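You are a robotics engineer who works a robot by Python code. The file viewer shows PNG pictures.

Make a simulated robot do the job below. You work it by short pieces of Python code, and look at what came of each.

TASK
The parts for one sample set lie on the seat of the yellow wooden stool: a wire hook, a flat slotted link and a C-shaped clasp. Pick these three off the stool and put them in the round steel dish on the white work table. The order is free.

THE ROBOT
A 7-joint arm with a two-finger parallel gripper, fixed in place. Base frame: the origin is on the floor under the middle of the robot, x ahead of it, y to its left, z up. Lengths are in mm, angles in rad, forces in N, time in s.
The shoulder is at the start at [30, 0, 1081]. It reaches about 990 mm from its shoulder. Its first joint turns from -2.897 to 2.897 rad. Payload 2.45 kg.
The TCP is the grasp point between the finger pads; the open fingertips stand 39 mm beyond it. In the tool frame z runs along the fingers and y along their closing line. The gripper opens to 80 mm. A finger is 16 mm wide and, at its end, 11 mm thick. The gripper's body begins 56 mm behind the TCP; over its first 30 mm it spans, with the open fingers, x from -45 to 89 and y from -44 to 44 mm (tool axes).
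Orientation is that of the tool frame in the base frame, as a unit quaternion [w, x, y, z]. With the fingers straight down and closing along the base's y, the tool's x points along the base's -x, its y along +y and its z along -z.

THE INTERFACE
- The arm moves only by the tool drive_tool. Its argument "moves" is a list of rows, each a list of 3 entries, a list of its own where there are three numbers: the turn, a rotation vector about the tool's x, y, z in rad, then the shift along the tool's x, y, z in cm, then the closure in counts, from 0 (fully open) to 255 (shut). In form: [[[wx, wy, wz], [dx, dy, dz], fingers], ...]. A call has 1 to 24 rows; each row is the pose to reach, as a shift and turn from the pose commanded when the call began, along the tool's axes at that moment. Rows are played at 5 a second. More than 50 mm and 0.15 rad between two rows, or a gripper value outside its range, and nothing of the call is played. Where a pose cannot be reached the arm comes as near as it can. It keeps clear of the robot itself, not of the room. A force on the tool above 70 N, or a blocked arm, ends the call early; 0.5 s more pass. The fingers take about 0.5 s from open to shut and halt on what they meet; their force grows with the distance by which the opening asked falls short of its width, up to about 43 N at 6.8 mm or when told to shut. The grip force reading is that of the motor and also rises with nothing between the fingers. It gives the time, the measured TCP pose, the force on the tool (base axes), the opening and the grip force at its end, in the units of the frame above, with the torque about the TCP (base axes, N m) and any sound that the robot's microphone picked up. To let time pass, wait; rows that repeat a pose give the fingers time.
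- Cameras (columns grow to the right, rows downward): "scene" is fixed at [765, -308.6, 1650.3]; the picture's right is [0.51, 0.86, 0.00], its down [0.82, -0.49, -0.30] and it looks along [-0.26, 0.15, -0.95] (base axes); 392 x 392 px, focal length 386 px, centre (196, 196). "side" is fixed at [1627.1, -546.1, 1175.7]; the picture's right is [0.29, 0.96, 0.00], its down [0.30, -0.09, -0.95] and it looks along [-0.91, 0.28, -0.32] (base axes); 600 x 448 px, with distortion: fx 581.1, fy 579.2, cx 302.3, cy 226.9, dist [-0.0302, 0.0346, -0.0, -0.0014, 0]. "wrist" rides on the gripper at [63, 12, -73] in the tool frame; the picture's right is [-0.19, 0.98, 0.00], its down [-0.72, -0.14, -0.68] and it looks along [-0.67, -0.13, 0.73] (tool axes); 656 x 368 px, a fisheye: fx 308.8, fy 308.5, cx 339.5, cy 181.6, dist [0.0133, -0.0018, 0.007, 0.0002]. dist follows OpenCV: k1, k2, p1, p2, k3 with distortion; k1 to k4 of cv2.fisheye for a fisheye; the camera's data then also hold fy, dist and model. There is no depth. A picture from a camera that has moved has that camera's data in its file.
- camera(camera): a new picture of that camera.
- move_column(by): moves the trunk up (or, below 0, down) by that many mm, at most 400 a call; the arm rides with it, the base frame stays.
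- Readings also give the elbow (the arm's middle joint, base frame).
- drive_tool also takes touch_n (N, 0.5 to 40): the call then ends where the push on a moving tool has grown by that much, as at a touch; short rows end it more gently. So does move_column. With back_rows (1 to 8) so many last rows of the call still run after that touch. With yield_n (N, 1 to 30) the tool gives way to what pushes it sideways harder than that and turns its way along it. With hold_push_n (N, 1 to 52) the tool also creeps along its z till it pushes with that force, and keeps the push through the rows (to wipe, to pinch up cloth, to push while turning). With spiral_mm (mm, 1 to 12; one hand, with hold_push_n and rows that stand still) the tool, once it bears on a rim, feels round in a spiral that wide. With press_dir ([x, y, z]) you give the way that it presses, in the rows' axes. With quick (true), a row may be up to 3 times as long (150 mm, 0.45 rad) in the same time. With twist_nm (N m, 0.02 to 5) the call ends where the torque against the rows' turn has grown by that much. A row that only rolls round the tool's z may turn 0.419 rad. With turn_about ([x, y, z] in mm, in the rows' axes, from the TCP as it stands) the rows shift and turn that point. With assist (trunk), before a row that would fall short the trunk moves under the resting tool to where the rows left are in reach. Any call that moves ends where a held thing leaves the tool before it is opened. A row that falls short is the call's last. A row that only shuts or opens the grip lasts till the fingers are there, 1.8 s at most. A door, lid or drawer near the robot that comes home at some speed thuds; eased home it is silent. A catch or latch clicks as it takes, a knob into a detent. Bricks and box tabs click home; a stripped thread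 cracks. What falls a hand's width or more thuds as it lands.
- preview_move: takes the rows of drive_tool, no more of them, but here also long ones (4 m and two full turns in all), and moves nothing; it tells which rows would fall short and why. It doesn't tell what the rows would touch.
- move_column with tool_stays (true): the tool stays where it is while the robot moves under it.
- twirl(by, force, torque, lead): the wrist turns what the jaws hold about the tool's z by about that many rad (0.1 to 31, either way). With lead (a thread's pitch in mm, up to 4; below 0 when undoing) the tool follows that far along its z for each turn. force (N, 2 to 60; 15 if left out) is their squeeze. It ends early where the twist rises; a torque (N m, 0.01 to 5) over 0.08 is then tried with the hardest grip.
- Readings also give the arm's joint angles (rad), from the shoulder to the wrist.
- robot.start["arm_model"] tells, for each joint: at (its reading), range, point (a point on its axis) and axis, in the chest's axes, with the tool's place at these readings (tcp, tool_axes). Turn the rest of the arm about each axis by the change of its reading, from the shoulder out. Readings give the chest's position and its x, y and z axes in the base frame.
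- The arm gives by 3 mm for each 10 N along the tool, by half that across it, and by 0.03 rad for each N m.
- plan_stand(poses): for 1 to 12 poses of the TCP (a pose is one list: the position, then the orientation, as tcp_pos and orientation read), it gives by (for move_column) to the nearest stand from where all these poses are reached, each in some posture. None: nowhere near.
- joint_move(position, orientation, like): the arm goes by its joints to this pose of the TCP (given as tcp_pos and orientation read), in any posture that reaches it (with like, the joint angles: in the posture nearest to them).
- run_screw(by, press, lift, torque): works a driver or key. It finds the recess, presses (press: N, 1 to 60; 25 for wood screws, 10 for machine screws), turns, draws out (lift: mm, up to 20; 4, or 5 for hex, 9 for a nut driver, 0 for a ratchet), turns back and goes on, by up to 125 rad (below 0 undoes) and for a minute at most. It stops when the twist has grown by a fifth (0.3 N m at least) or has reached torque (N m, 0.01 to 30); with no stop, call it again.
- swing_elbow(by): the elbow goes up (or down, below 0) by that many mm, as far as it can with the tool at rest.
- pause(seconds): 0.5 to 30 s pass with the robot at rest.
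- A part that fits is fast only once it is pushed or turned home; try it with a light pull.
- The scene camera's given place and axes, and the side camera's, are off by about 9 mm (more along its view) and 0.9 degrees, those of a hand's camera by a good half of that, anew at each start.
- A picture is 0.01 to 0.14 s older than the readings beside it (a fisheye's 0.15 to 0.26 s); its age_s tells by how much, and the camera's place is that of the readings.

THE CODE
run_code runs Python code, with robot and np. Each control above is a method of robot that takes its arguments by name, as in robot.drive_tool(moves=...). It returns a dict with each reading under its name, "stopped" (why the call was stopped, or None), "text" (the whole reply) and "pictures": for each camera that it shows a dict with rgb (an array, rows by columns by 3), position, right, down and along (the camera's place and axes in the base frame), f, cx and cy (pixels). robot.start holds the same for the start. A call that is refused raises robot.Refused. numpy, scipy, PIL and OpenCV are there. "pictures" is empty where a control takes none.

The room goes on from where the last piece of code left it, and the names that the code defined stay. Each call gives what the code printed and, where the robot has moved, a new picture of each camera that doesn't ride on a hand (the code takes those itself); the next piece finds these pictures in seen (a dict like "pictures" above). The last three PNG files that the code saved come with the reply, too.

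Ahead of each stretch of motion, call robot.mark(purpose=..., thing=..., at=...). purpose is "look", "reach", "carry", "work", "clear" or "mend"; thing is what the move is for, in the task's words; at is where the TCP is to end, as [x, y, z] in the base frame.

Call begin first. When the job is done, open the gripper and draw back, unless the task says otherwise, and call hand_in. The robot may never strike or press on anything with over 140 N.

Request:
begin()

```text
The code runs in /workdir/runs/start0.
t: 0.0
tcp_pos: [476.8, 187.9, 1017.8]
orientation: [0.0, 0.001, 1.0, 0.0]
ft_force: [0.1, 0.8, 0.1]
ft_torque: [-0.03, -0.02, -0.01]
grip_width: 79.9
grasp_force: 0.1
joint angles: [-0.206, 0.374, 0.232, 1.948, -0.113, 0.833, 0.501]
elbow: [208.2, 47.1, 1444.2]
trunk travel left (down, up): [-109.0, 431.0]
chest position: [1.2, 0.3, 1079.8]
chest axes: [[1.0, -0.0004, -0.0003], [0.0004, 1.0, -0.0001], [0.0003, 0.0001, 1.0]]
at 0 s; pictures: scene, side
```

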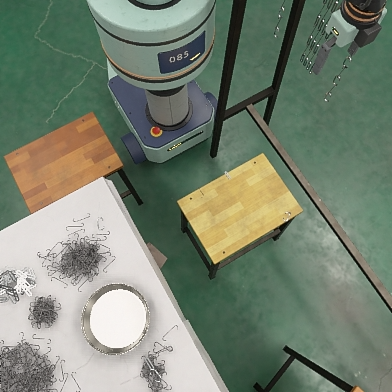

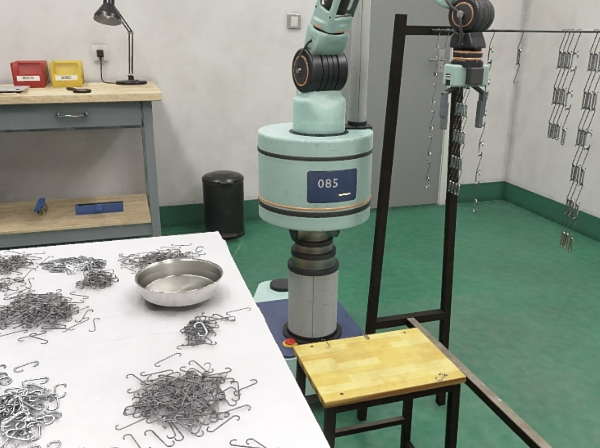

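```python
from PIL import Image
import cv2
s=robot.start
print(s.keys())
print({k:v for k,v in s.items() if k not in('pictures',)})
P=s['pictures']
for k,v in P.items(): print(k,{a:b for a,b in v.items() if a!='rgb'})
def crop(p,x0,y0,x1,y1,sc,name):
    im=Image.fromarray(np.asarray(p['rgb']).astype(np.uint8)).crop((x0,y0,x1,y1)).resize((int((x1-x0)*sc),int((y1-y0)*sc)),Image.BICUBIC); im.save(name)
crop(P['scene'],165,140,315,290,7,'a.png')
crop(P['side'],280,310,480,430,6,'b.png')
w=robot.camera(camera='wrist')
print(w['text'])
W0=w['pictures']['wrist']
print({a:b for a,b in W0.items() if a!='rgb'})
crop(W0,0,0,656,368,2,'c.png')
```

```text
dict_keys(['stopped', 'text', 't', 'tcp_pos', 'orientation', 'ft_force', 'ft_torque', 'grip_width', 'grasp_force', 'joint angles', 'elbow', 'trunk travel left (down, up)', 'chest position', 'chest axes', 'pictures', 'arm_model'])
{'stopped': None, 'text': 't: 0.0\ntcp_pos: [476.8, 187.9, 1017.8]\norientation: [0.0, 0.001, 1.0, 0.0]\nft_force: [0.1, 0.8, 0.1]\nft_torque: [-0.03, -0.02, -0.01]\ngrip_width: 79.9\ngrasp_force: 0.1\njoint angles: [-0.206, 0.374, 0.232, 1.948, -0.113, 0.833, 0.501]\nelbow: [208.2, 47.1, 1444.2]\ntrunk travel left (down, up): [-109.0, 431.0]\nchest position: [1.2, 0.3, 1079.8]\nchest axes: [[1.0, -0.0004, -0.0003], [0.0004, 1.0, -0.0001], [0.0003, 0.0001, 1.0]]', 't': 0.0, 'tcp_pos': [476.8, 187.9, 1017.8], 'orientation': [0.0, 0.001, 1.0, 0.0], 'ft_force': [0.1, 0.8, 0.1], 'ft_torque': [-0.03, -0.02, -0.01], 'grip_width': 79.9, 'grasp_force': 0.1, 'joint angles': [-0.206, 0.374, 0.232, 1.948, -0.113, 0.833, 0.501], 'elbow': [208.2, 47.1, 1444.2], 'trunk travel left (down, up)': [-109.0, 431.0], 'chest position': [1.2, 0.3, 1079.8], 'chest axes': [[1.0, -0.0004, -0.0003], [0.0004, 1.0, -0.0001], [0.0003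, 0.0001, 1.0]], 'arm_model': {'at': [-0.20647, 0.37315, 0.2323, 1.94796, -0.11362, 0.83287, 0.50039], 'range': [[-2.86234, 2.86234], [-1.46608, 2.05949], [-2.56563, 2.56563], [0.03491, 2.56563], [-2.86234, 2.86234], [-2.00713, 2.00713], [-3.00197, 3.00197]], 'point': [[29.7, -0.1, -172.8], [29.7, -0.1, 0.3], [73.1, 9.0, 113.6], [207.5, 46.5, 364.0], [310.7, 97.7, 312.5], [476.0, 188.0, 141.2], [476.0, 188.0, 71.2]], 'axis': [[0.0003, 0.0001, -1.0], [-0.205, 0.9788, 0.0], [0.3566, 0.0747, 0.9313], [-0.4093, 0.9085, 0.0839], [0.6494, 0.3546, -0.6726], [-0.4793, 0.8776, -0.0001], [0.0002, 0.0, -1.0]], 'slides': [False, False, False, False, False, False, False], 'tcp': [476.0, 188.0, -62.4], 'tool_axes': [[-1.0, 0.0005, -0.0002], [0.0005, 1.0, 0.0], [0.0002, 0.0, -1.0]]}}
scene {'position': array([ 765. , -308.6, 1650.3]), 'right': array([0.5107, 0.8597, 0.    ]), 'down': array([ 0.8202, -0.4872, -0.2998]), 'along': array([-0.2577,  0.1531, -0.954 ]), 'f': 386.0, 'cx': 196.0, 'cy': 196.0, 'age_s': 0.123}
wrist {'position': array([ 413.2,  201.4, 1089.9]), 'right': array([0.1932, 0.9812, 0.0012]), 'down': array([ 0.7179, -0.1423,  0.6814]), 'along': array([ 0.6687, -0.1308, -0.7319]), 'f': 308.8, 'cx': 339.5, 'cy': 181.6, 'fy': 308.5, 'dist': array([ 0.0133, -0.0018,  0.007 ,  0.0002]), 'model': 'fisheye', 'age_s': 0.217}
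side {'position': array([1627.1, -546.1, 1175.7]), 'right': array([0.2929, 0.9561, 0.    ]), 'down': array([ 0.3029, -0.0928, -0.9485]), 'along': array([-0.9069,  0.2778, -0.3168]), 'f': 581.1, 'cx': 302.3, 'cy': 226.9, 'fy': 579.2, 'dist': array([-0.0302,  0.0346, -0.    , -0.0014,  0.    ]), 'model': 'radial', 'age_s': 0.11}
taken
{'position': array([ 413.2,  201.4, 1089.9]), 'right': array([0.1932, 0.9812, 0.0012]), 'down': array([ 0.7179, -0.1423,  0.6814]), 'along': array([ 0.6687, -0.1308, -0.7319]), 'f': 308.8, 'cx': 339.5, 'cy': 181.6, 'fy': 308.5, 'dist': array([ 0.0133, -0.0018,  0.007 ,  0.0002]), 'model': 'fisheye', 'age_s': 0.217}
at 0 s; pictures: a.png, b.png, c.png
```

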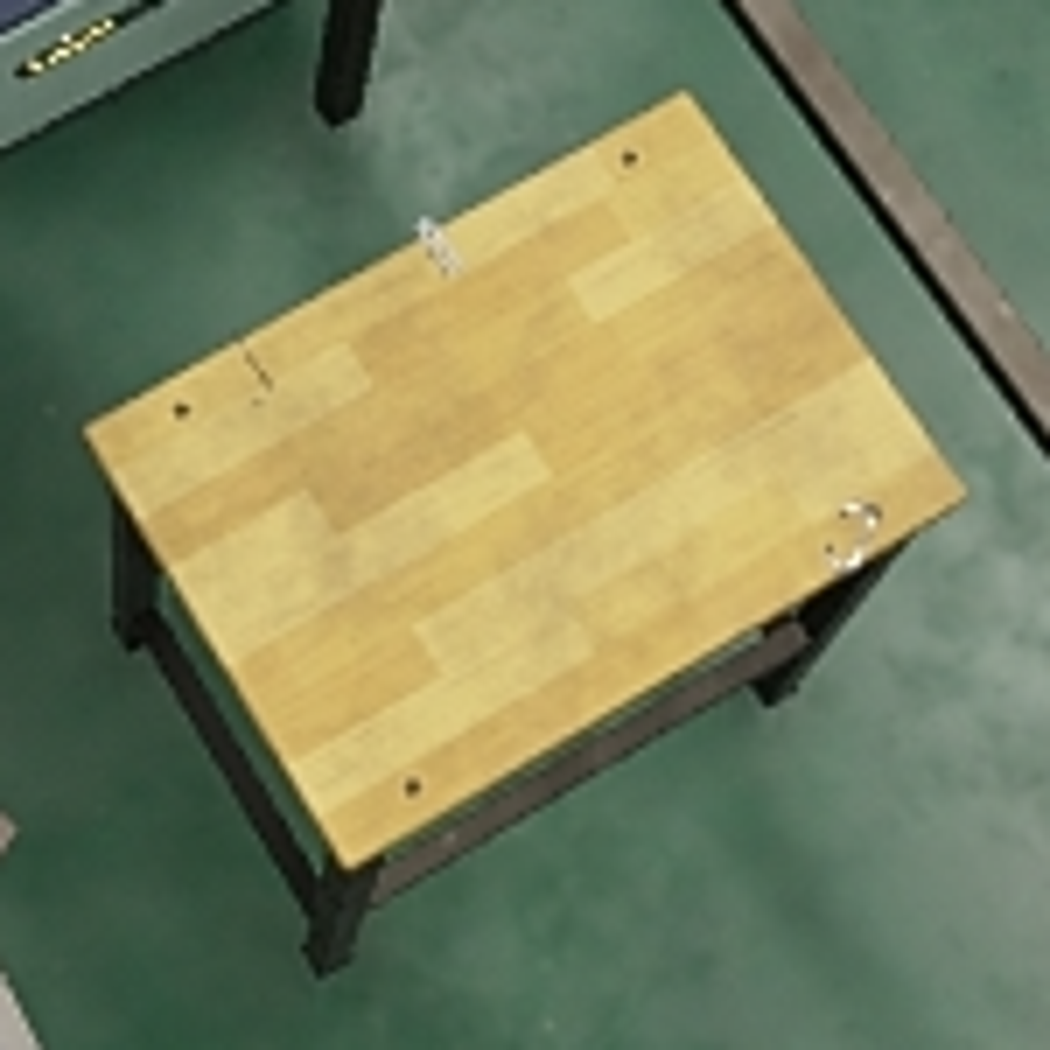

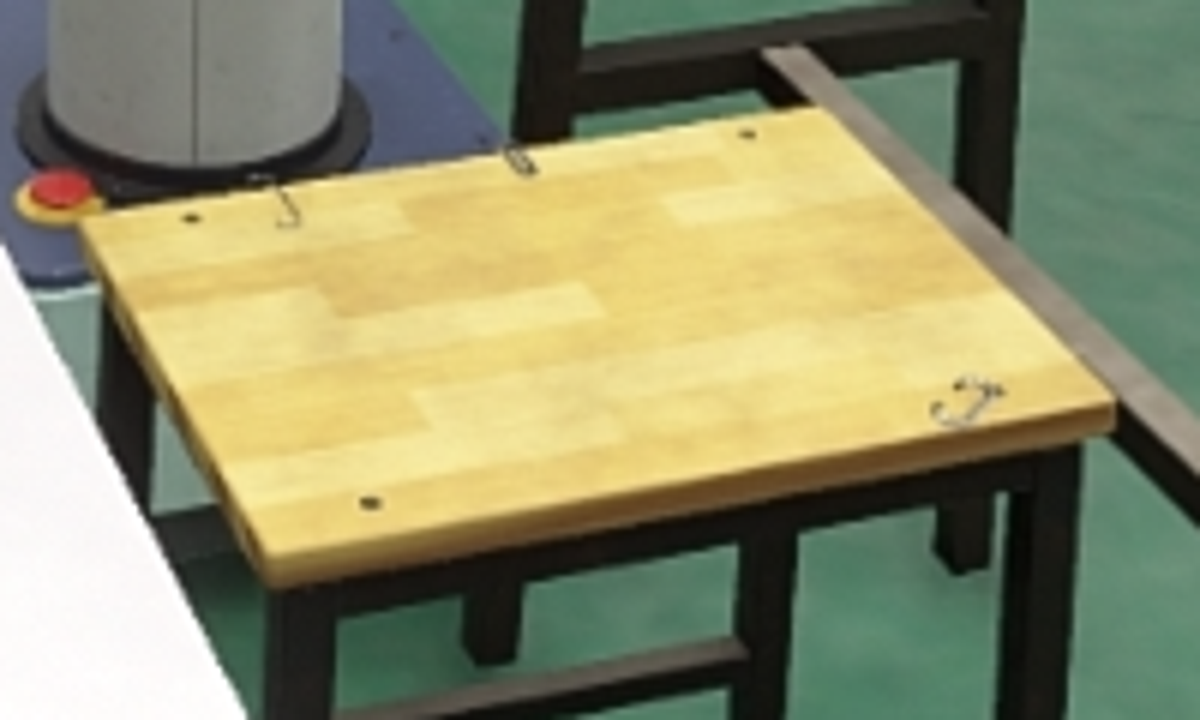

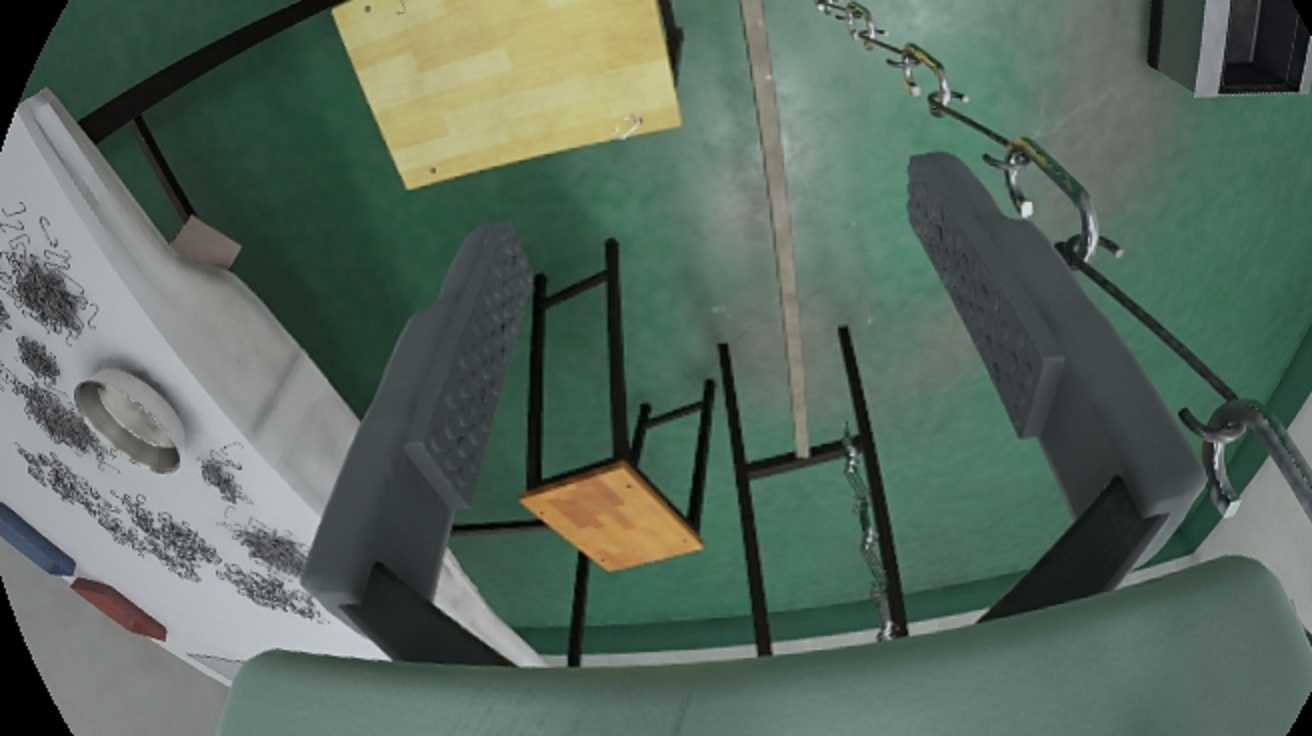

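```python
from scipy.spatial.transform import Rotation as Rot
def ray(p,u,v):
    K=np.array([[p['f'],0,p['cx']],[0,p.get('fy',p['f']),p['cy']],[0,0,1.]])
    pt=np.array([[[u,v]]],float)
    m=p.get('model')
    if m=='fisheye':
        x=(u-p['cx'])/p['f']; y=(v-p['cy'])/p['fy']; td=np.hypot(x,y); t=td; k=p['dist']
        for i in range(30):
            t=td/(1+k[0]*t**2+k[1]*t**4+k[2]*t**6+k[3]*t**8)
        d=np.array([x/td*np.sin(t),y/td*np.sin(t),np.cos(t)])
    elif m=='radial':
        n=cv2.undistortPoints(pt,K,np.array(p['dist']))[0,0]; d=np.array([n[0],n[1],1])
    else: d=np.array([(u-p['cx'])/p['f'],(v-p['cy'])/p['f'],1])
    d=d[0]*np.array(p['right'])+d[1]*np.array(p['down'])+d[2]*np.array(p['along'])
    return np.array(p['position'],float),d/np.linalg.norm(d)
def proj(p,X):
    d=np.array(X,float)-p['position']; c=np.array([d@p['right'],d@p['down'],d@p['along']])
    m=p.get('model')
    if m=='fisheye':
        r=np.hypot(c[0],c[1]); t=np.arctan2(r,c[2]); k=p['dist']; td=t*(1+k[0]*t**2+k[1]*t**4+k[2]*t**6+k[3]*t**8)
        return np.array([p['cx']+p['f']*td*c[0]/r,p['cy']+p['fy']*td*c[1]/r])
    x,y=c[0]/c[2],c[1]/c[2]
    if m=='radial':
        k1,k2,p1,p2,k3=p['dist']; r2=x*x+y*y; f=1+k1*r2+k2*r2*r2+k3*r2**3
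        x,y=x*f+2*p1*x*y+p2*(r2+2*x*x),y*f+p1*(r2+2*y*y)+2*p2*x*y
    return np.array([p['cx']+p['f']*x,p['cy']+p.get('fy',p['f'])*y])
def tri(*rs):
    A=np.zeros((3,3));b=np.zeros(3)
    for o,d in rs:
        M=np.eye(3)-np.outer(d,d);A+=M;b+=M@o
    X=np.linalg.solve(A,b)
    return X.round(1),[round(float(np.linalg.norm(np.cross(X-o,d))),1) for o,d in rs]
def onz(r,z):
    o,d=r; return o+d*(z-o[2])/d[2]
sc=lambda x,y:ray(P['scene'],165+x/7-.5,140+y/7-.5)
sd=lambda x,y:ray(P['side'],280+x/6-.5,310+y/6-.5)
wr=lambda x,y:ray(W0,x/2-.5,y/2-.5)
pts={'c1':((83,430),(78,220),(332,12)),'c2':((685,90),(822,107),None),'c3':((968,490),(1117,397),(682,125)),'c4':((347,870),(268,560),(407,190)),
's1':((181,410),(191,218),(367,8)),'s2':((629,158),(747,134),None),'s4':((412,787),(371,503),(433,171)),'link':((438,247),(520,160),None),'clasp':((853,535),(966,402),(627,126)),'hook':((270,388),(298,218),None)}
for k,(a,b,c) in pts.items():
    print(k,tri(sc(*a),sd(*b)), tri(sc(*a),sd(*b),wr(*c)) if c else '')
crop(P['scene'],60,260,180,380,8,'a.png')
crop(P['side'],110,230,270,350,7,'b.png')
crop(P['side'],340,0,600,260,4,'c.png')
```

```text
c1 (array([ 418.6, -189.5,  445.3]), [11.0, 11.0]) (array([ 417.3, -187.6,  442. ]), [9.6, 12.6, 3.3])
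c2 (array([418. , 148. , 444.8]), [9.8, 9.8]) 
c3 (array([651.6, 150.3, 441.5]), [9.7, 9.7]) (array([652.6, 152.7, 441.2]), [7.4, 12.1, 4.8])
c4 (array([ 654.3, -189.2,  441.1]), [10.4, 10.4]) (array([ 654.7, -188.2,  440.2]), [9.5, 11.4, 2.2])
s1 (array([ 434. , -145.8,  447.6]), [11.1, 11.1]) (array([ 430.9, -143.6,  443.1]), [10.4, 12.2, 2.4])
s2 (array([434.5, 103.9, 447.2]), [10.3, 10.3]) 
s4 (array([ 638. , -145.1,  444.9]), [10.2, 10.2]) (array([ 638.6, -143.5,  443.6]), [8.6, 11.7, 3.4])
link (array([426.3,   1.6, 446.6]), [9.9, 9.9]) 
clasp (array([642.5,  91. , 445. ]), [9.9, 9.9]) (array([642.1,  94. , 442.8]), [8.0, 11.9, 4.0])
hook (array([ 445.9, -104.1,  447.3]), [10.6, 10.6])
at 0 s; pictures: a.png, b.png, c.png
```

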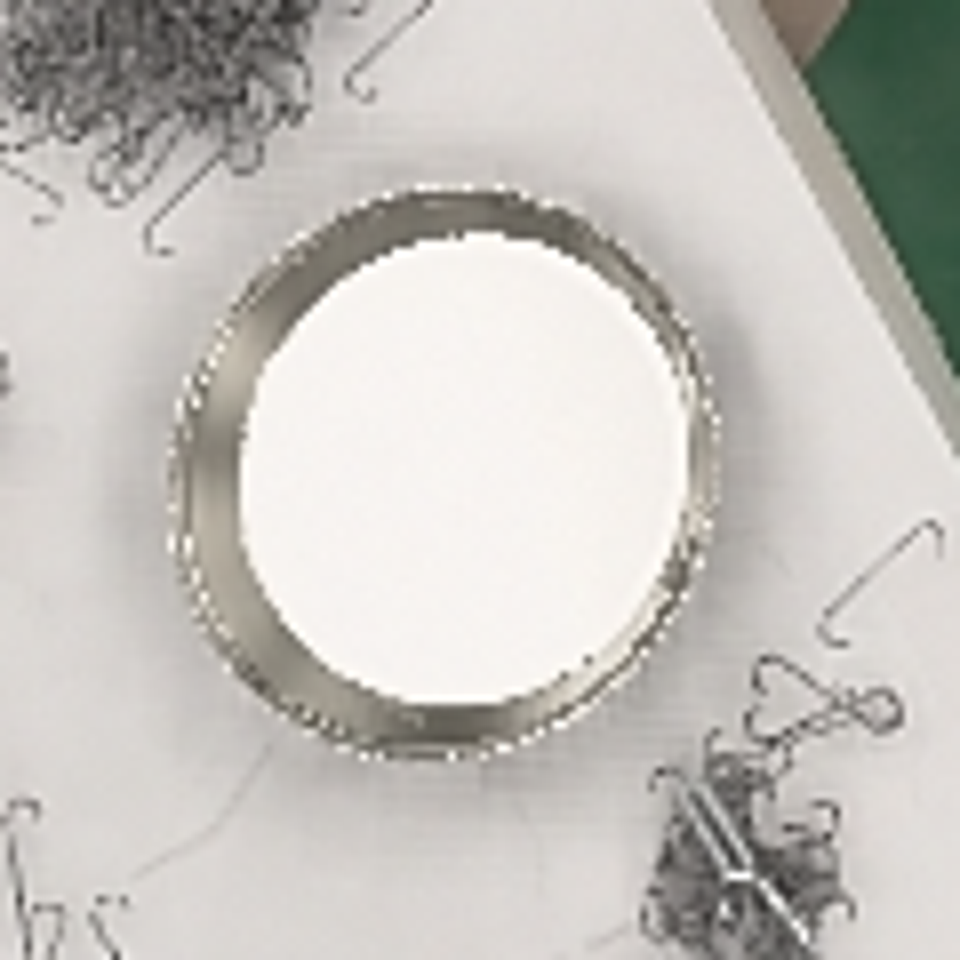

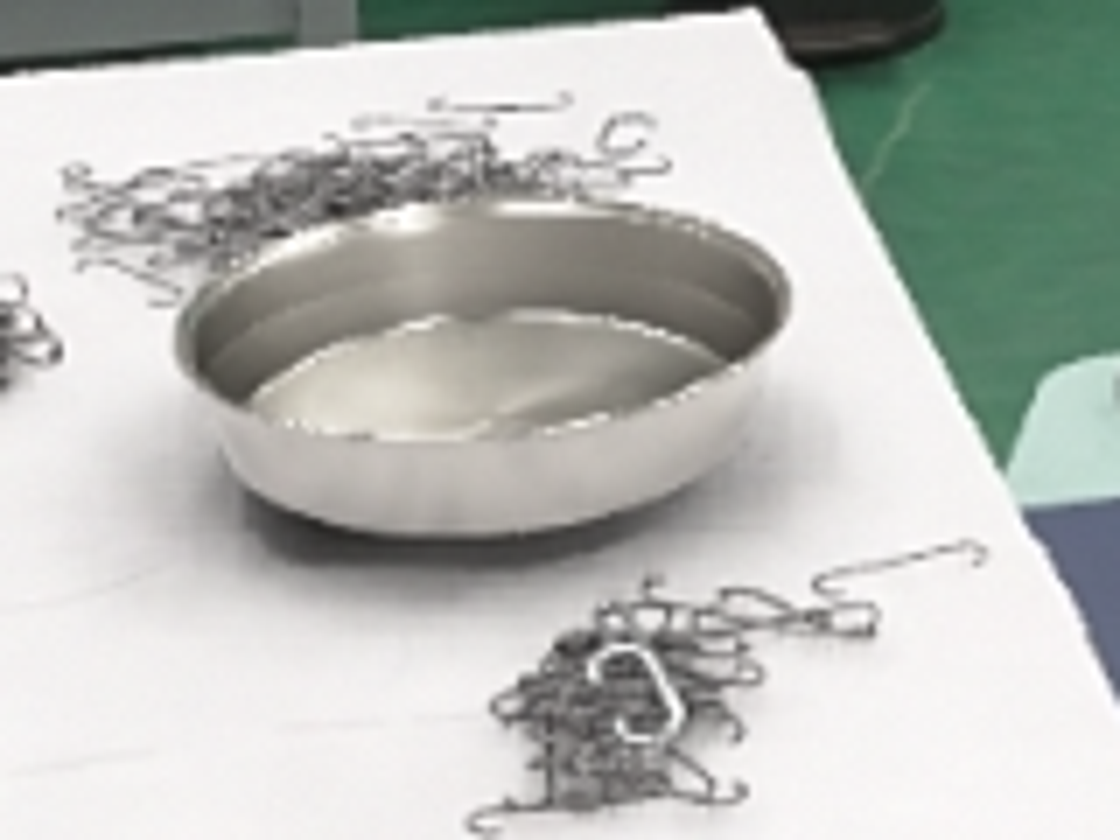

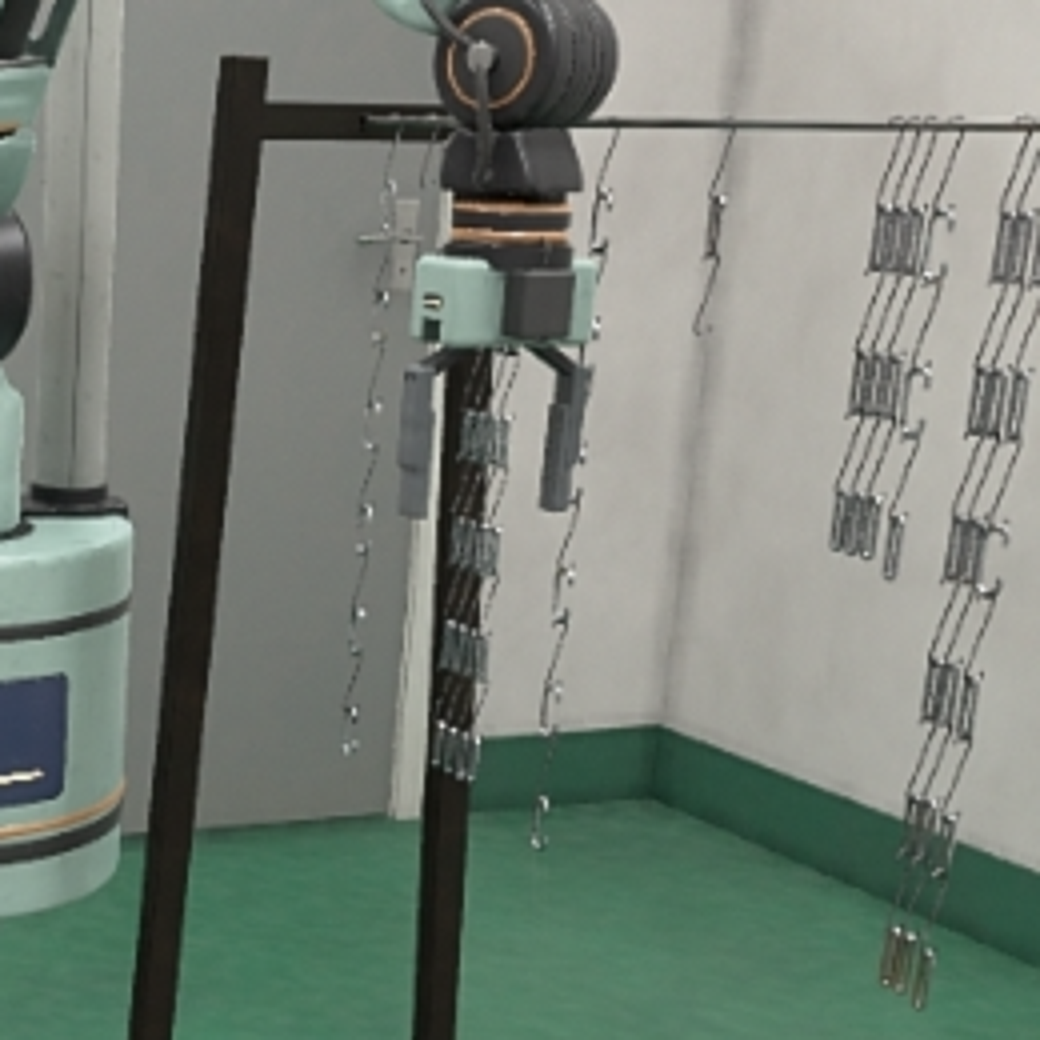

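```python
S=lambda u,v:ray(P['scene'],u-.5,v-.5)
D=lambda u,v:ray(P['side'],u-.5,v-.5)
print('rim',tri(S(115.6,319),D(178.9,275.3)), tri(S(115.6,319),D(178.9,275.3),wr(127,425)))
print('floor',tri(S(60+465/8,260+468/8),D(110+487/7,230+412/7)))
print('hook end',tri(S(60+932/8,260+522/8),D(110+968/7,230+541/7)),tri(S(60+820/8,260+628/8),D(110+815/7,230+582/7)))
print('table corner',tri(S(104,177),D(110+757/7,230+8/7)))
for z in (760,770,780): print(z,onz(S(60+168/8,260+500/8),z),onz(S(60+722/8,260+450/8),z),onz(S(60+445/8,260+185/8),z),onz(S(60+440/8,260+760/8),z))
print('table edge',onz(S(104,177),735),onz(S(213,391),735),onz(S(226,391),725))
print('rack bar',tri(S(250,106),D(280+780/6,310+47/6)))
print('rack leg',onz(S(214,157),0),onz(S(266,126),0))
for pos in ([430,-105,480],[426,0,480],[642,92,480],[775,-505,800]):
    print(pos,robot.plan_stand(poses=[pos+[0,0,1,0]]))
print(robot.plan_stand(poses=[pos+[0,0,1,0] for pos in ([430,-105,480],[426,0,480],[642,92,480],[680,-505,800])]))
```

```text
rim (array([ 676.3, -469.9,  775.3]), [9.7, 9.7]) (array([ 675.4, -469.7,  773.3]), [9.3, 10.3, 1.6])
floor (array([ 675.5, -469.8,  749.1]), [10.4, 10.4])
hook end (array([ 753.7, -364.8,  736.1]), [9.6, 9.6]) (array([ 762.5, -404.6,  735. ]), [8.6, 8.6])
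table corner (array([ 353.2, -348.2,  739.4]), [12.4, 12.4])
760 [ 644.15098918 -531.35316139  760.        ] [ 710.20644707 -394.52877054  760.        ] [ 607.53133732 -427.47254175  760.        ] [ 741.24677065 -497.44754713  760.        ]
770 [ 645.50838568 -528.85116025  770.        ] [ 710.82189752 -393.56360408  770.        ] [ 609.30005194 -426.13734528  770.        ] [ 741.51357094 -495.32637958  770.        ]
780 [ 646.86578219 -526.34915912  780.        ] [ 711.43734796 -392.59843761  780.        ] [ 611.06876656 -424.80214881  780.        ] [ 741.78037122 -493.20521203  780.        ]
table edge [ 354.05759524 -336.19365141  735.        ] [ 911.95104741 -354.68900439  735.        ] [ 927.95833869 -330.94891118  725.        ]
rack bar (array([206.1, 244.7, 355.3]), [12.9, 12.9])
rack leg [195.76599099 123.81773746   0.        ] [ 1.85898235e+02  4.19746545e+02 -2.27373675e-13]
[430, -105, 480] {'stopped': None, 'text': 'by: 0.0', 'by': 0.0, 'pictures': {}}
[426, 0, 480] {'stopped': None, 'text': 'by: 0.0', 'by': 0.0, 'pictures': {}}
[642, 92, 480] {'stopped': None, 'text': 'by: -100.0', 'by': -100.0, 'pictures': {}}
[775, -505, 800] {'stopped': None, 'text': 'by: None', 'by': None, 'pictures': {}}
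{'stopped': None, 'text': 'by: None', 'by': None, 'pictures': {}}
at 0 s; pictures: scene, side
```

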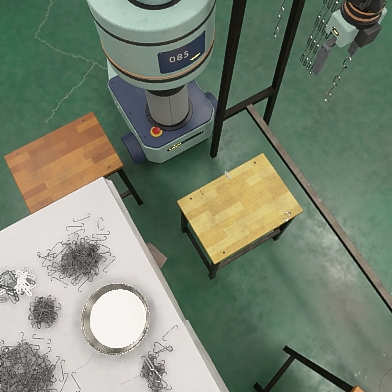

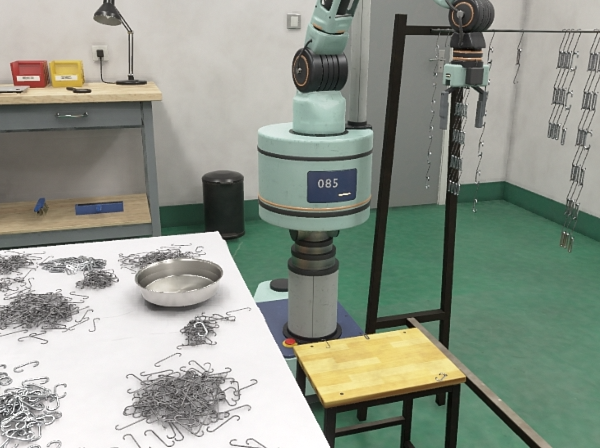

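```python
def q2R(q): return Rot.from_quat([q[1],q[2],q[3],q[0]])
def R2q(R):
    x,y,z,w=R.as_quat(); return [float(w),float(x),float(y),float(z)]
RD=q2R([0,0,1,0])
def ori(yaw=0,tilt=0,az=0):
    # yaw about base z; then lean fingers outward by tilt toward azimuth az (deg)
    a=np.radians(az); ax=np.array([np.sin(a),-np.cos(a),0])
    return Rot.from_rotvec(ax*np.radians(tilt))*Rot.from_euler('z',yaw,degrees=True)*RD
cmd={'p':np.array(s['tcp_pos'],float),'R':q2R(s['orientation']),'g':0}
def row(p,R,g):
    Ri=cmd['R'].inv()
    return [[float(v) for v in (Ri*R).as_rotvec()],[float(v) for v in Ri.apply(np.array(p,float)-cmd['p'])/10],int(round(g))]
print(ori(-35,15,-35).apply([0,0,1]))
for p,R in [([426,0,490],ori()),([428,-105,490],ori()),([642,92,490],ori()),([642,92,490],ori(30)),([642,92,490],ori(-60)),([665,-460,795],ori(-35,10,-35)),([665,-460,795],ori(-35,15,-35)),([665,-460,795],ori(-35,20,-35)),([665,-460,795],ori(0,20,-35)),([650,-450,860],ori(-35,15,-35))]:
    r=robot.preview_move(moves=[row(p,R,0)])
    print(p,R.apply([0,0,1]).round(2),r['text'],robot.plan_stand(poses=[list(p)+R2q(R)])['text'])
```

```text
[ 0.21201215 -0.14845251 -0.96592583]
[426, 0, 490] [ 0.  0. -1.] every row is in reach by: 0.0
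[428, -105, 490] [ 0.  0. -1.] every row is in reach by: 0.0
[642, 92, 490] [ 0.  0. -1.] every row is in reach by: -100.0
[642, 92, 490] [ 0.  0. -1.] every row is in reach by: -100.0
[642, 92, 490] [ 0.  0. -1.] every row is in reach by: -100.0
[665, -460, 795] [ 0.14 -0.1  -0.98] every row is in reach by: None
[665, -460, 795] [ 0.21 -0.15 -0.97] every row is in reach by: 0.0
[665, -460, 795] [ 0.28 -0.2  -0.94] every row is in reach by: 0.0
[665, -460, 795] [ 0.28 -0.2  -0.94] every row is in reach by: 0.0
[650, -450, 860] [ 0.21 -0.15 -0.97] every row is in reach by: 0.0
at 0 s; pictures: scene, side
```

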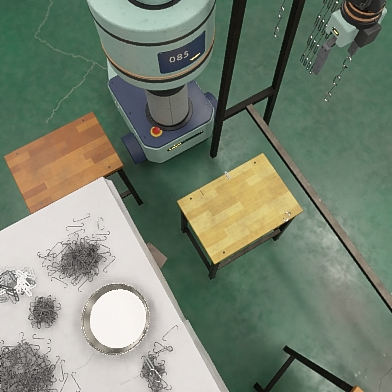

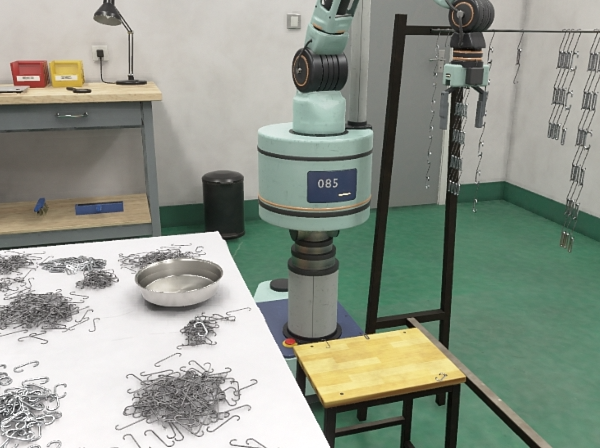

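```python
def azint(r1,r2):
    A=np.array([r1[1][:2],-r2[1][:2]]).T; t=np.linalg.solve(A,r2[0][:2]-r1[0][:2]); return (r1[0]+t[0]*r1[1]).round(0),(r2[0]+t[1]*r2[1]).round(0)
print('post',azint(S(239,2),D(400.8,14.3)),azint(S(222,100),D(371,325)))
print('post2',azint(S(297,2),D(340+435/4,258)))
print('chain near hand',azint(wr(1080,245),D(340+575/4,500/4)))
for X in ([476.8,187.9+45,1017.8-39],[476.8,187.9-45,1017.8-39]):
    print(proj(P['scene'],X),proj(P['side'],X),proj(W0,X))
crop(P['side'],250,0,510,150,5,'a.png')
crop(P['scene'],200,0,392,130,6,'b.png')
crop(P['side'],430,70,500,140,14,'c.png')
```

```text
post (array([176., 164., 881.]), array([ 176.,  164., 1226.])) (array([274.,  71., 644.]), array([274.,  71., 390.]))
post2 (array([188., 358., 790.]), array([188., 358., 529.]))
chain near hand (array([ 462.,  250., 1024.]), array([462., 250., 977.]))
[350.02758517  51.38749836] [480.74549099 124.82036214] [443.82929897  98.02897436]
[314.64051578  70.43420895] [445.9592783  126.47077617] [237.81847564 132.83473911]
at 0 s; pictures: a.png, b.png, c.png
```

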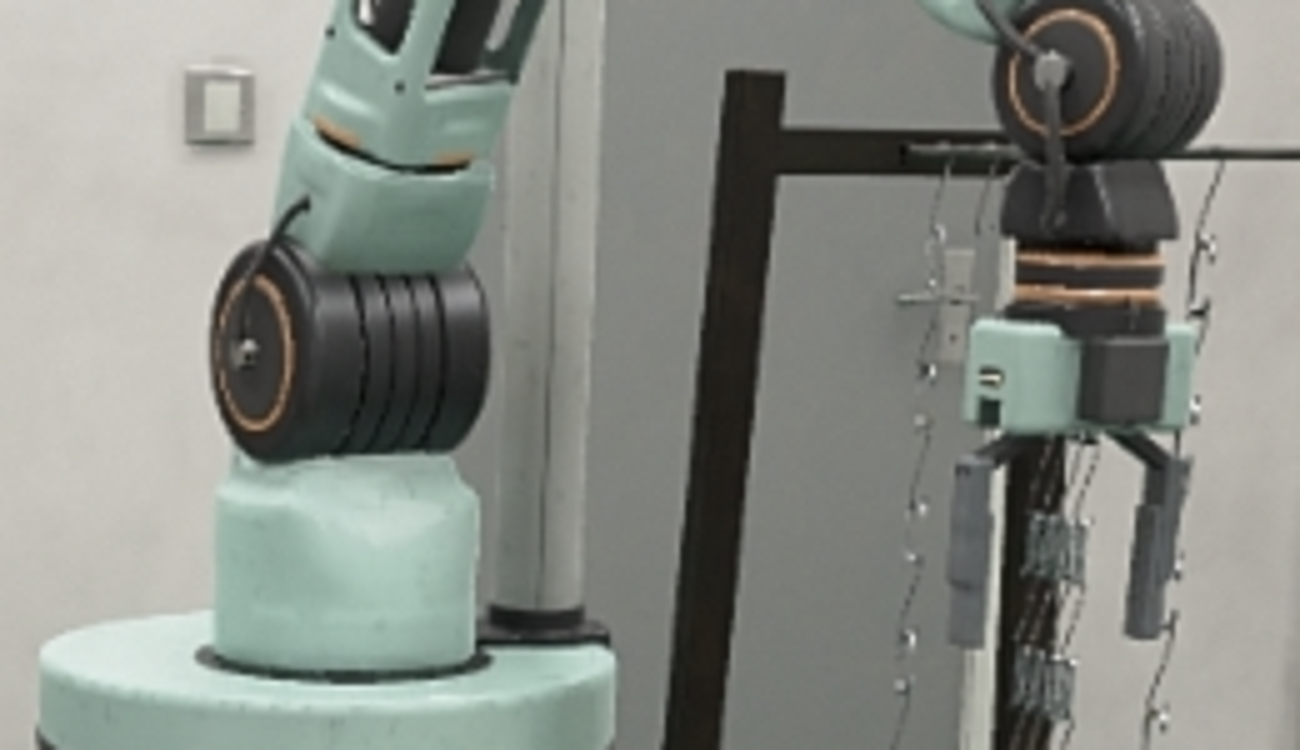

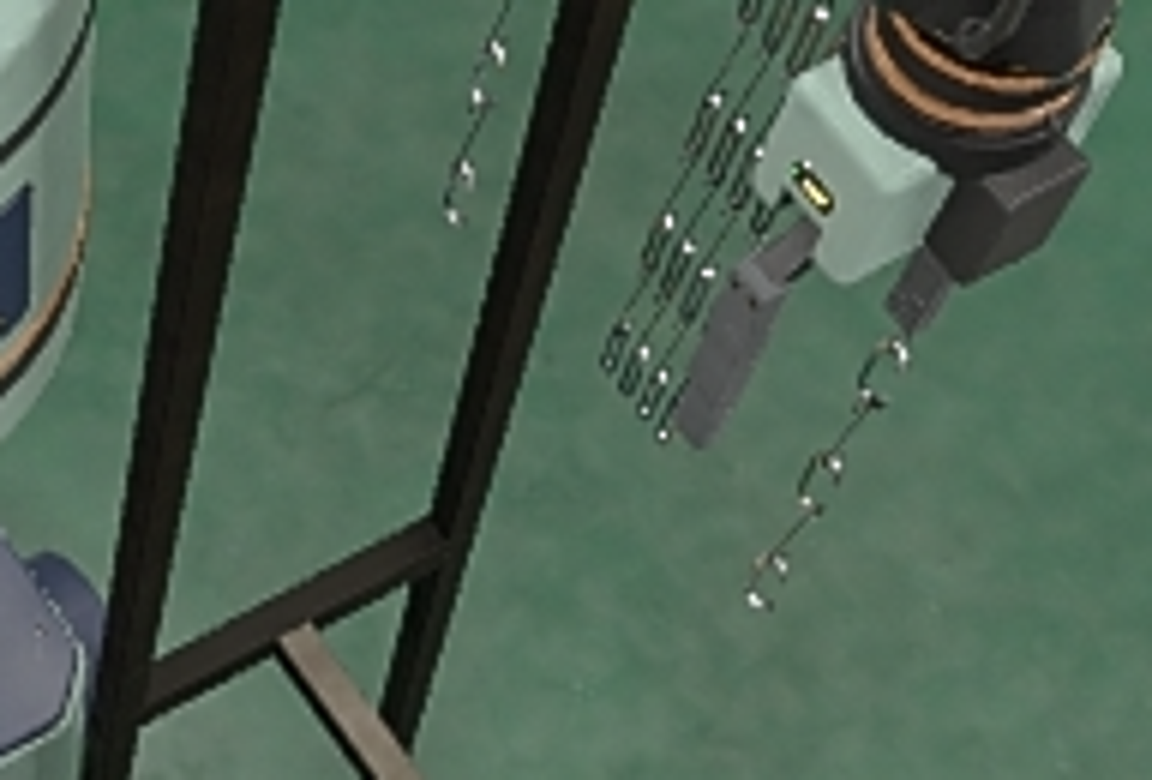

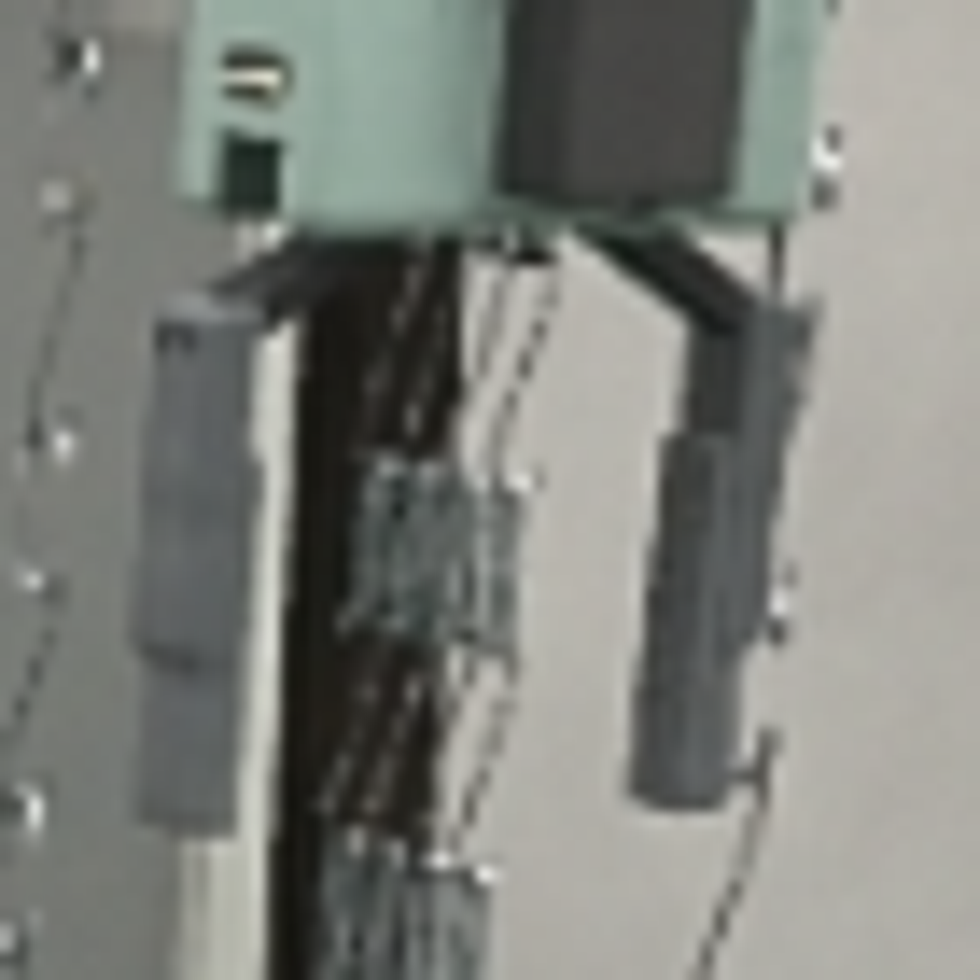

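```python
from scipy.spatial.transform import Slerp
from scipy.interpolate import BSpline
last={}
def show(r):
    print({k:r[k] for k in ('stopped','t','tcp_pos','orientation','ft_force','grip_width','grasp_force','elbow','joint angles','chest position') if k in r})
def plan(ctrl,R1=None,g1=None,vmax=46,gwin=(0.15,0.8),rwin=(0,1),nmin=3):
    C=np.array([cmd['p']]+[np.array(c,float) for c in ctrl]); k=min(2,len(C)-1)
    t=np.r_[np.zeros(k),np.linspace(0,1,len(C)-k+1),np.ones(k)]
    pp=BSpline(t,C,k)(np.linspace(0,1,600)); L=np.r_[0,np.cumsum(np.linalg.norm(np.diff(pp,axis=0),axis=1))]
    R1=cmd['R'] if R1 is None else R1; g1=cmd['g'] if g1 is None else g1
    sl=Slerp([0,1],Rot.concatenate([cmd['R'],R1]))
    for n in range(nmin,25):
        v=np.array([min(1,(i+1)/2.6,(n-i)/3.0) for i in range(n)]); u=np.cumsum(v)/v.sum()
        ur=np.clip((u-rwin[0])/(rwin[1]-rwin[0]),0,1)
        if L[-1]*v.max()/v.sum()<=vmax and (cmd['R'].inv()*R1).magnitude()*np.diff(np.r_[0,ur]).max()<0.13: break
    out=[]
    for a,b in zip(u,ur):
        p=np.array([np.interp(a*L[-1],L,pp[:,i]) for i in range(3)])
        out.append((p,sl(float(b)),cmd['g']+(g1-cmd['g'])*np.clip((a-gwin[0])/(gwin[1]-gwin[0]),0,1)))
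    return out
def play(pl,**kw):
    global last
    r=robot.drive_tool(moves=[row(*x) for x in pl],**kw); last=r
    if r['stopped'] is None: cmd.update(p=np.array(pl[-1][0],float),R=pl[-1][1],g=pl[-1][2])
    else: cmd.update(p=np.array(r['tcp_pos'],float),R=q2R(r['orientation']))
    print(r['text']); return r
WP=[]
def wpic(name='c.png'):
    p=robot.camera(camera='wrist')['pictures']['wrist']; p['tcp']=np.array(last['tcp_pos']); p['q']=last['orientation']; p['gw']=last['grip_width']; WP.append(p); crop(p,0,0,656,368,2,name); return p
pl=plan([[428,4,760],[424,2,620]],ori(0),160)
print(len(pl),robot.preview_move(moves=[row(*x) for x in pl])['text'])
robot.mark(purpose='reach',thing='flat slotted link',at=[426,2,495])
r=play(pl)
W1=wpic()
print({a:b for a,b in W1.items() if a!='rgb'})
```

```text
12 every row is in reach
t: 3.0
tcp_pos: [422.9, 1.9, 620.6]
orientation: [0.001, -0.001, 1.0, -0.001]
ft_force: [0.8, -0.4, -0.1]
ft_torque: [0.0, -0.02, -0.04]
grip_width: 30.0
grasp_force: 0.0
joint angles: [-0.042, 1.175, -0.035, 2.065, -0.274, -0.103, 0.302]
elbow: [418.6, 13.1, 1202.2]
joints allow a turn about the tool's z of: [5.061, -5.061]
trunk travel left (down, up): [-109.0, 431.0]
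chest position: [1.1, 0.2, 1079.8]
chest axes: [[1.0, 0.0012, -0.0004], [-0.0012, 1.0, 0.0], [0.0004, 0.0, 1.0]]
{'position': array([360.4,  16.1, 691.2]), 'right': array([ 0.1935,  0.9811, -0.0035]), 'down': array([ 0.7174, -0.139 ,  0.6826]), 'along': array([ 0.6692, -0.1346, -0.7308]), 'f': 308.8, 'cx': 339.5, 'cy': 181.6, 'fy': 308.5, 'dist': array([ 0.0133, -0.0018,  0.007 ,  0.0002]), 'model': 'fisheye', 'age_s': 0.203, 'tcp': array([422.9,   1.9, 620.6]), 'q': [0.001, -0.001, 1.0, -0.001], 'gw': 30.0}
at 3 s; pictures: scene, side, c.png
```

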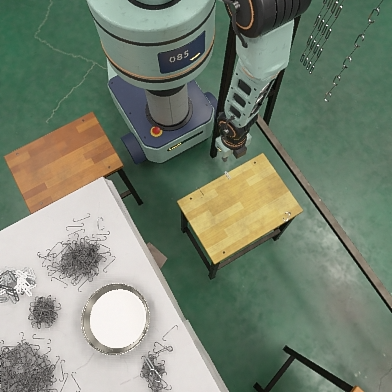

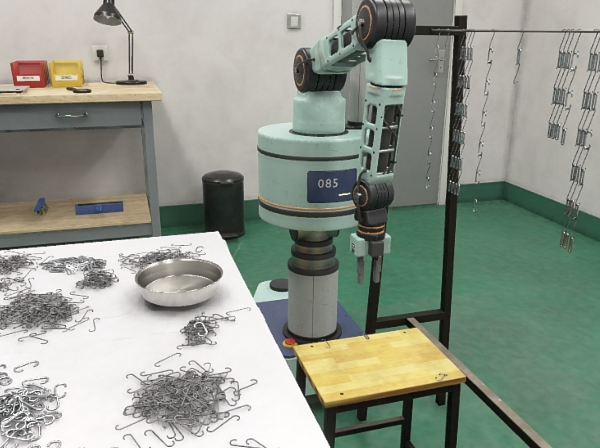

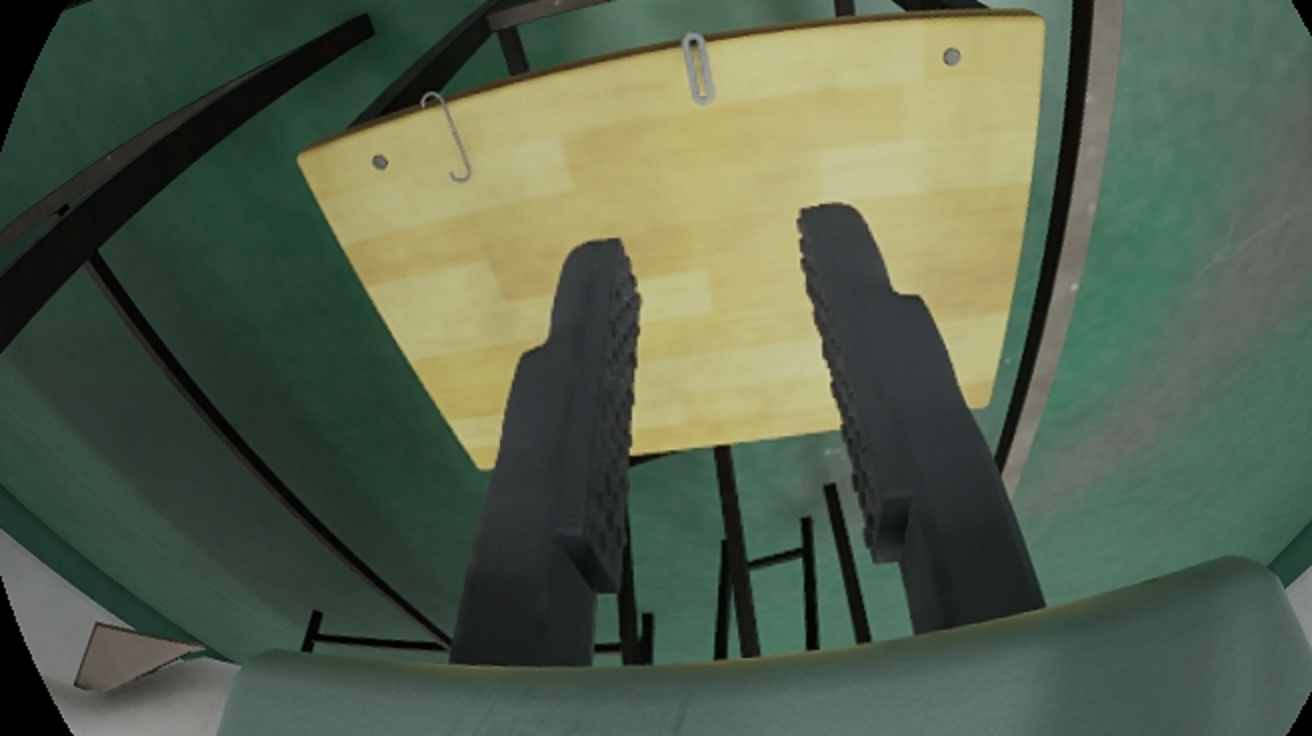

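```python
W1=wpic()
S1=dict(seen)
crop(W1,260,0,480,180,6,'a.png')
crop(W1,220,220,500,340,5,'b.png')
crop(seen['side'],335,220,405,295,14,'c.png')
w1=lambda x,y:ray(W1,x/2-.5,y/2-.5)
for k,uv in {'c1':(296,158),'c2':(1046,14),'c3':(990,408),'c4':(480,472),'s1':(379,162),'s2':(952,57),'link':(698,69)}.items():
    print(k,onz(w1(*uv),440).round(1),onz(w1(*uv),450).round(1),tri(w1(*uv),sd(*pts[k][1])),tri(w1(*uv),sc(*pts[k][0])),tri(w1(*uv),wr(*pts[k][2])) if pts[k][2] else '')
for dz in (39,50):
  for dy in (-20,20): print(dz,dy,(proj(P['side'],W1['tcp']+[0,dy,-dz])+.5-[335,220])*14)
```

```text
c1 [ 420.3 -186.8  440. ] [ 417.9 -178.7  450. ] (array([ 417.4, -194.4,  440.5]), [7.2, 7.2]) (array([ 420.1, -179.9,  447.1]), [1.8, 1.8]) (array([ 418.5, -180.7,  447.5]), [0.0, 0.0])
c2 [420.1 161.9 440. ] [417.8 156.1 450. ] (array([415.8, 147.1, 447.2]), [9.3, 9.3]) (array([419.8, 159.6, 442.2]), [0.8, 0.8]) 
c3 [667.4 160.9 440. ] [655.1 155.2 450. ] (array([652. , 146.9, 446.3]), [9.1, 9.1]) (array([655.9, 156.2, 449.6]), [0.7, 0.7]) (array([653.1, 156. , 450.3]), [1.7, 1.7])
c4 [ 665.5 -188.3  440. ] [ 653.4 -180.2  450. ] (array([ 660.2, -194.1,  442.9]), [7.9, 7.9]) (array([ 657. , -180.9,  447.7]), [1.4, 1.4]) (array([ 651.5, -179.1,  451.6]), [0.2, 0.2])
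s1 [ 436.7 -143.2  440. ] [ 433.7 -136.9  450. ] (array([ 432.9, -149.5,  442.9]), [7.9, 7.9]) (array([ 435.5, -136.3,  448.8]), [1.9, 1.9]) (array([ 430.2, -130.6,  461. ]), [0.7, 0.7])
s2 [438.5 116.5 440. ] [435.4 112.5 450. ] (array([432.5, 103.1, 448.6]), [9.4, 9.4]) (array([436.9, 114.6, 445.1]), [0.2, 0.2]) 
link [431.    8.7 440. ] [428.1   9.  450. ] (array([426. ,   0.7, 445.5]), [8.8, 8.8]) (array([429.1,   9.8, 448.4]), [1.0, 1.0]) 
39 -20 [415.31895363 953.75824225]
39 20 [624.45998449 926.09139463]
50 -20 [ 413.1558132  1010.73689347]
50 20 [621.80314909 982.68803063]
at 3 s; pictures: a.png, b.png, c.png
```

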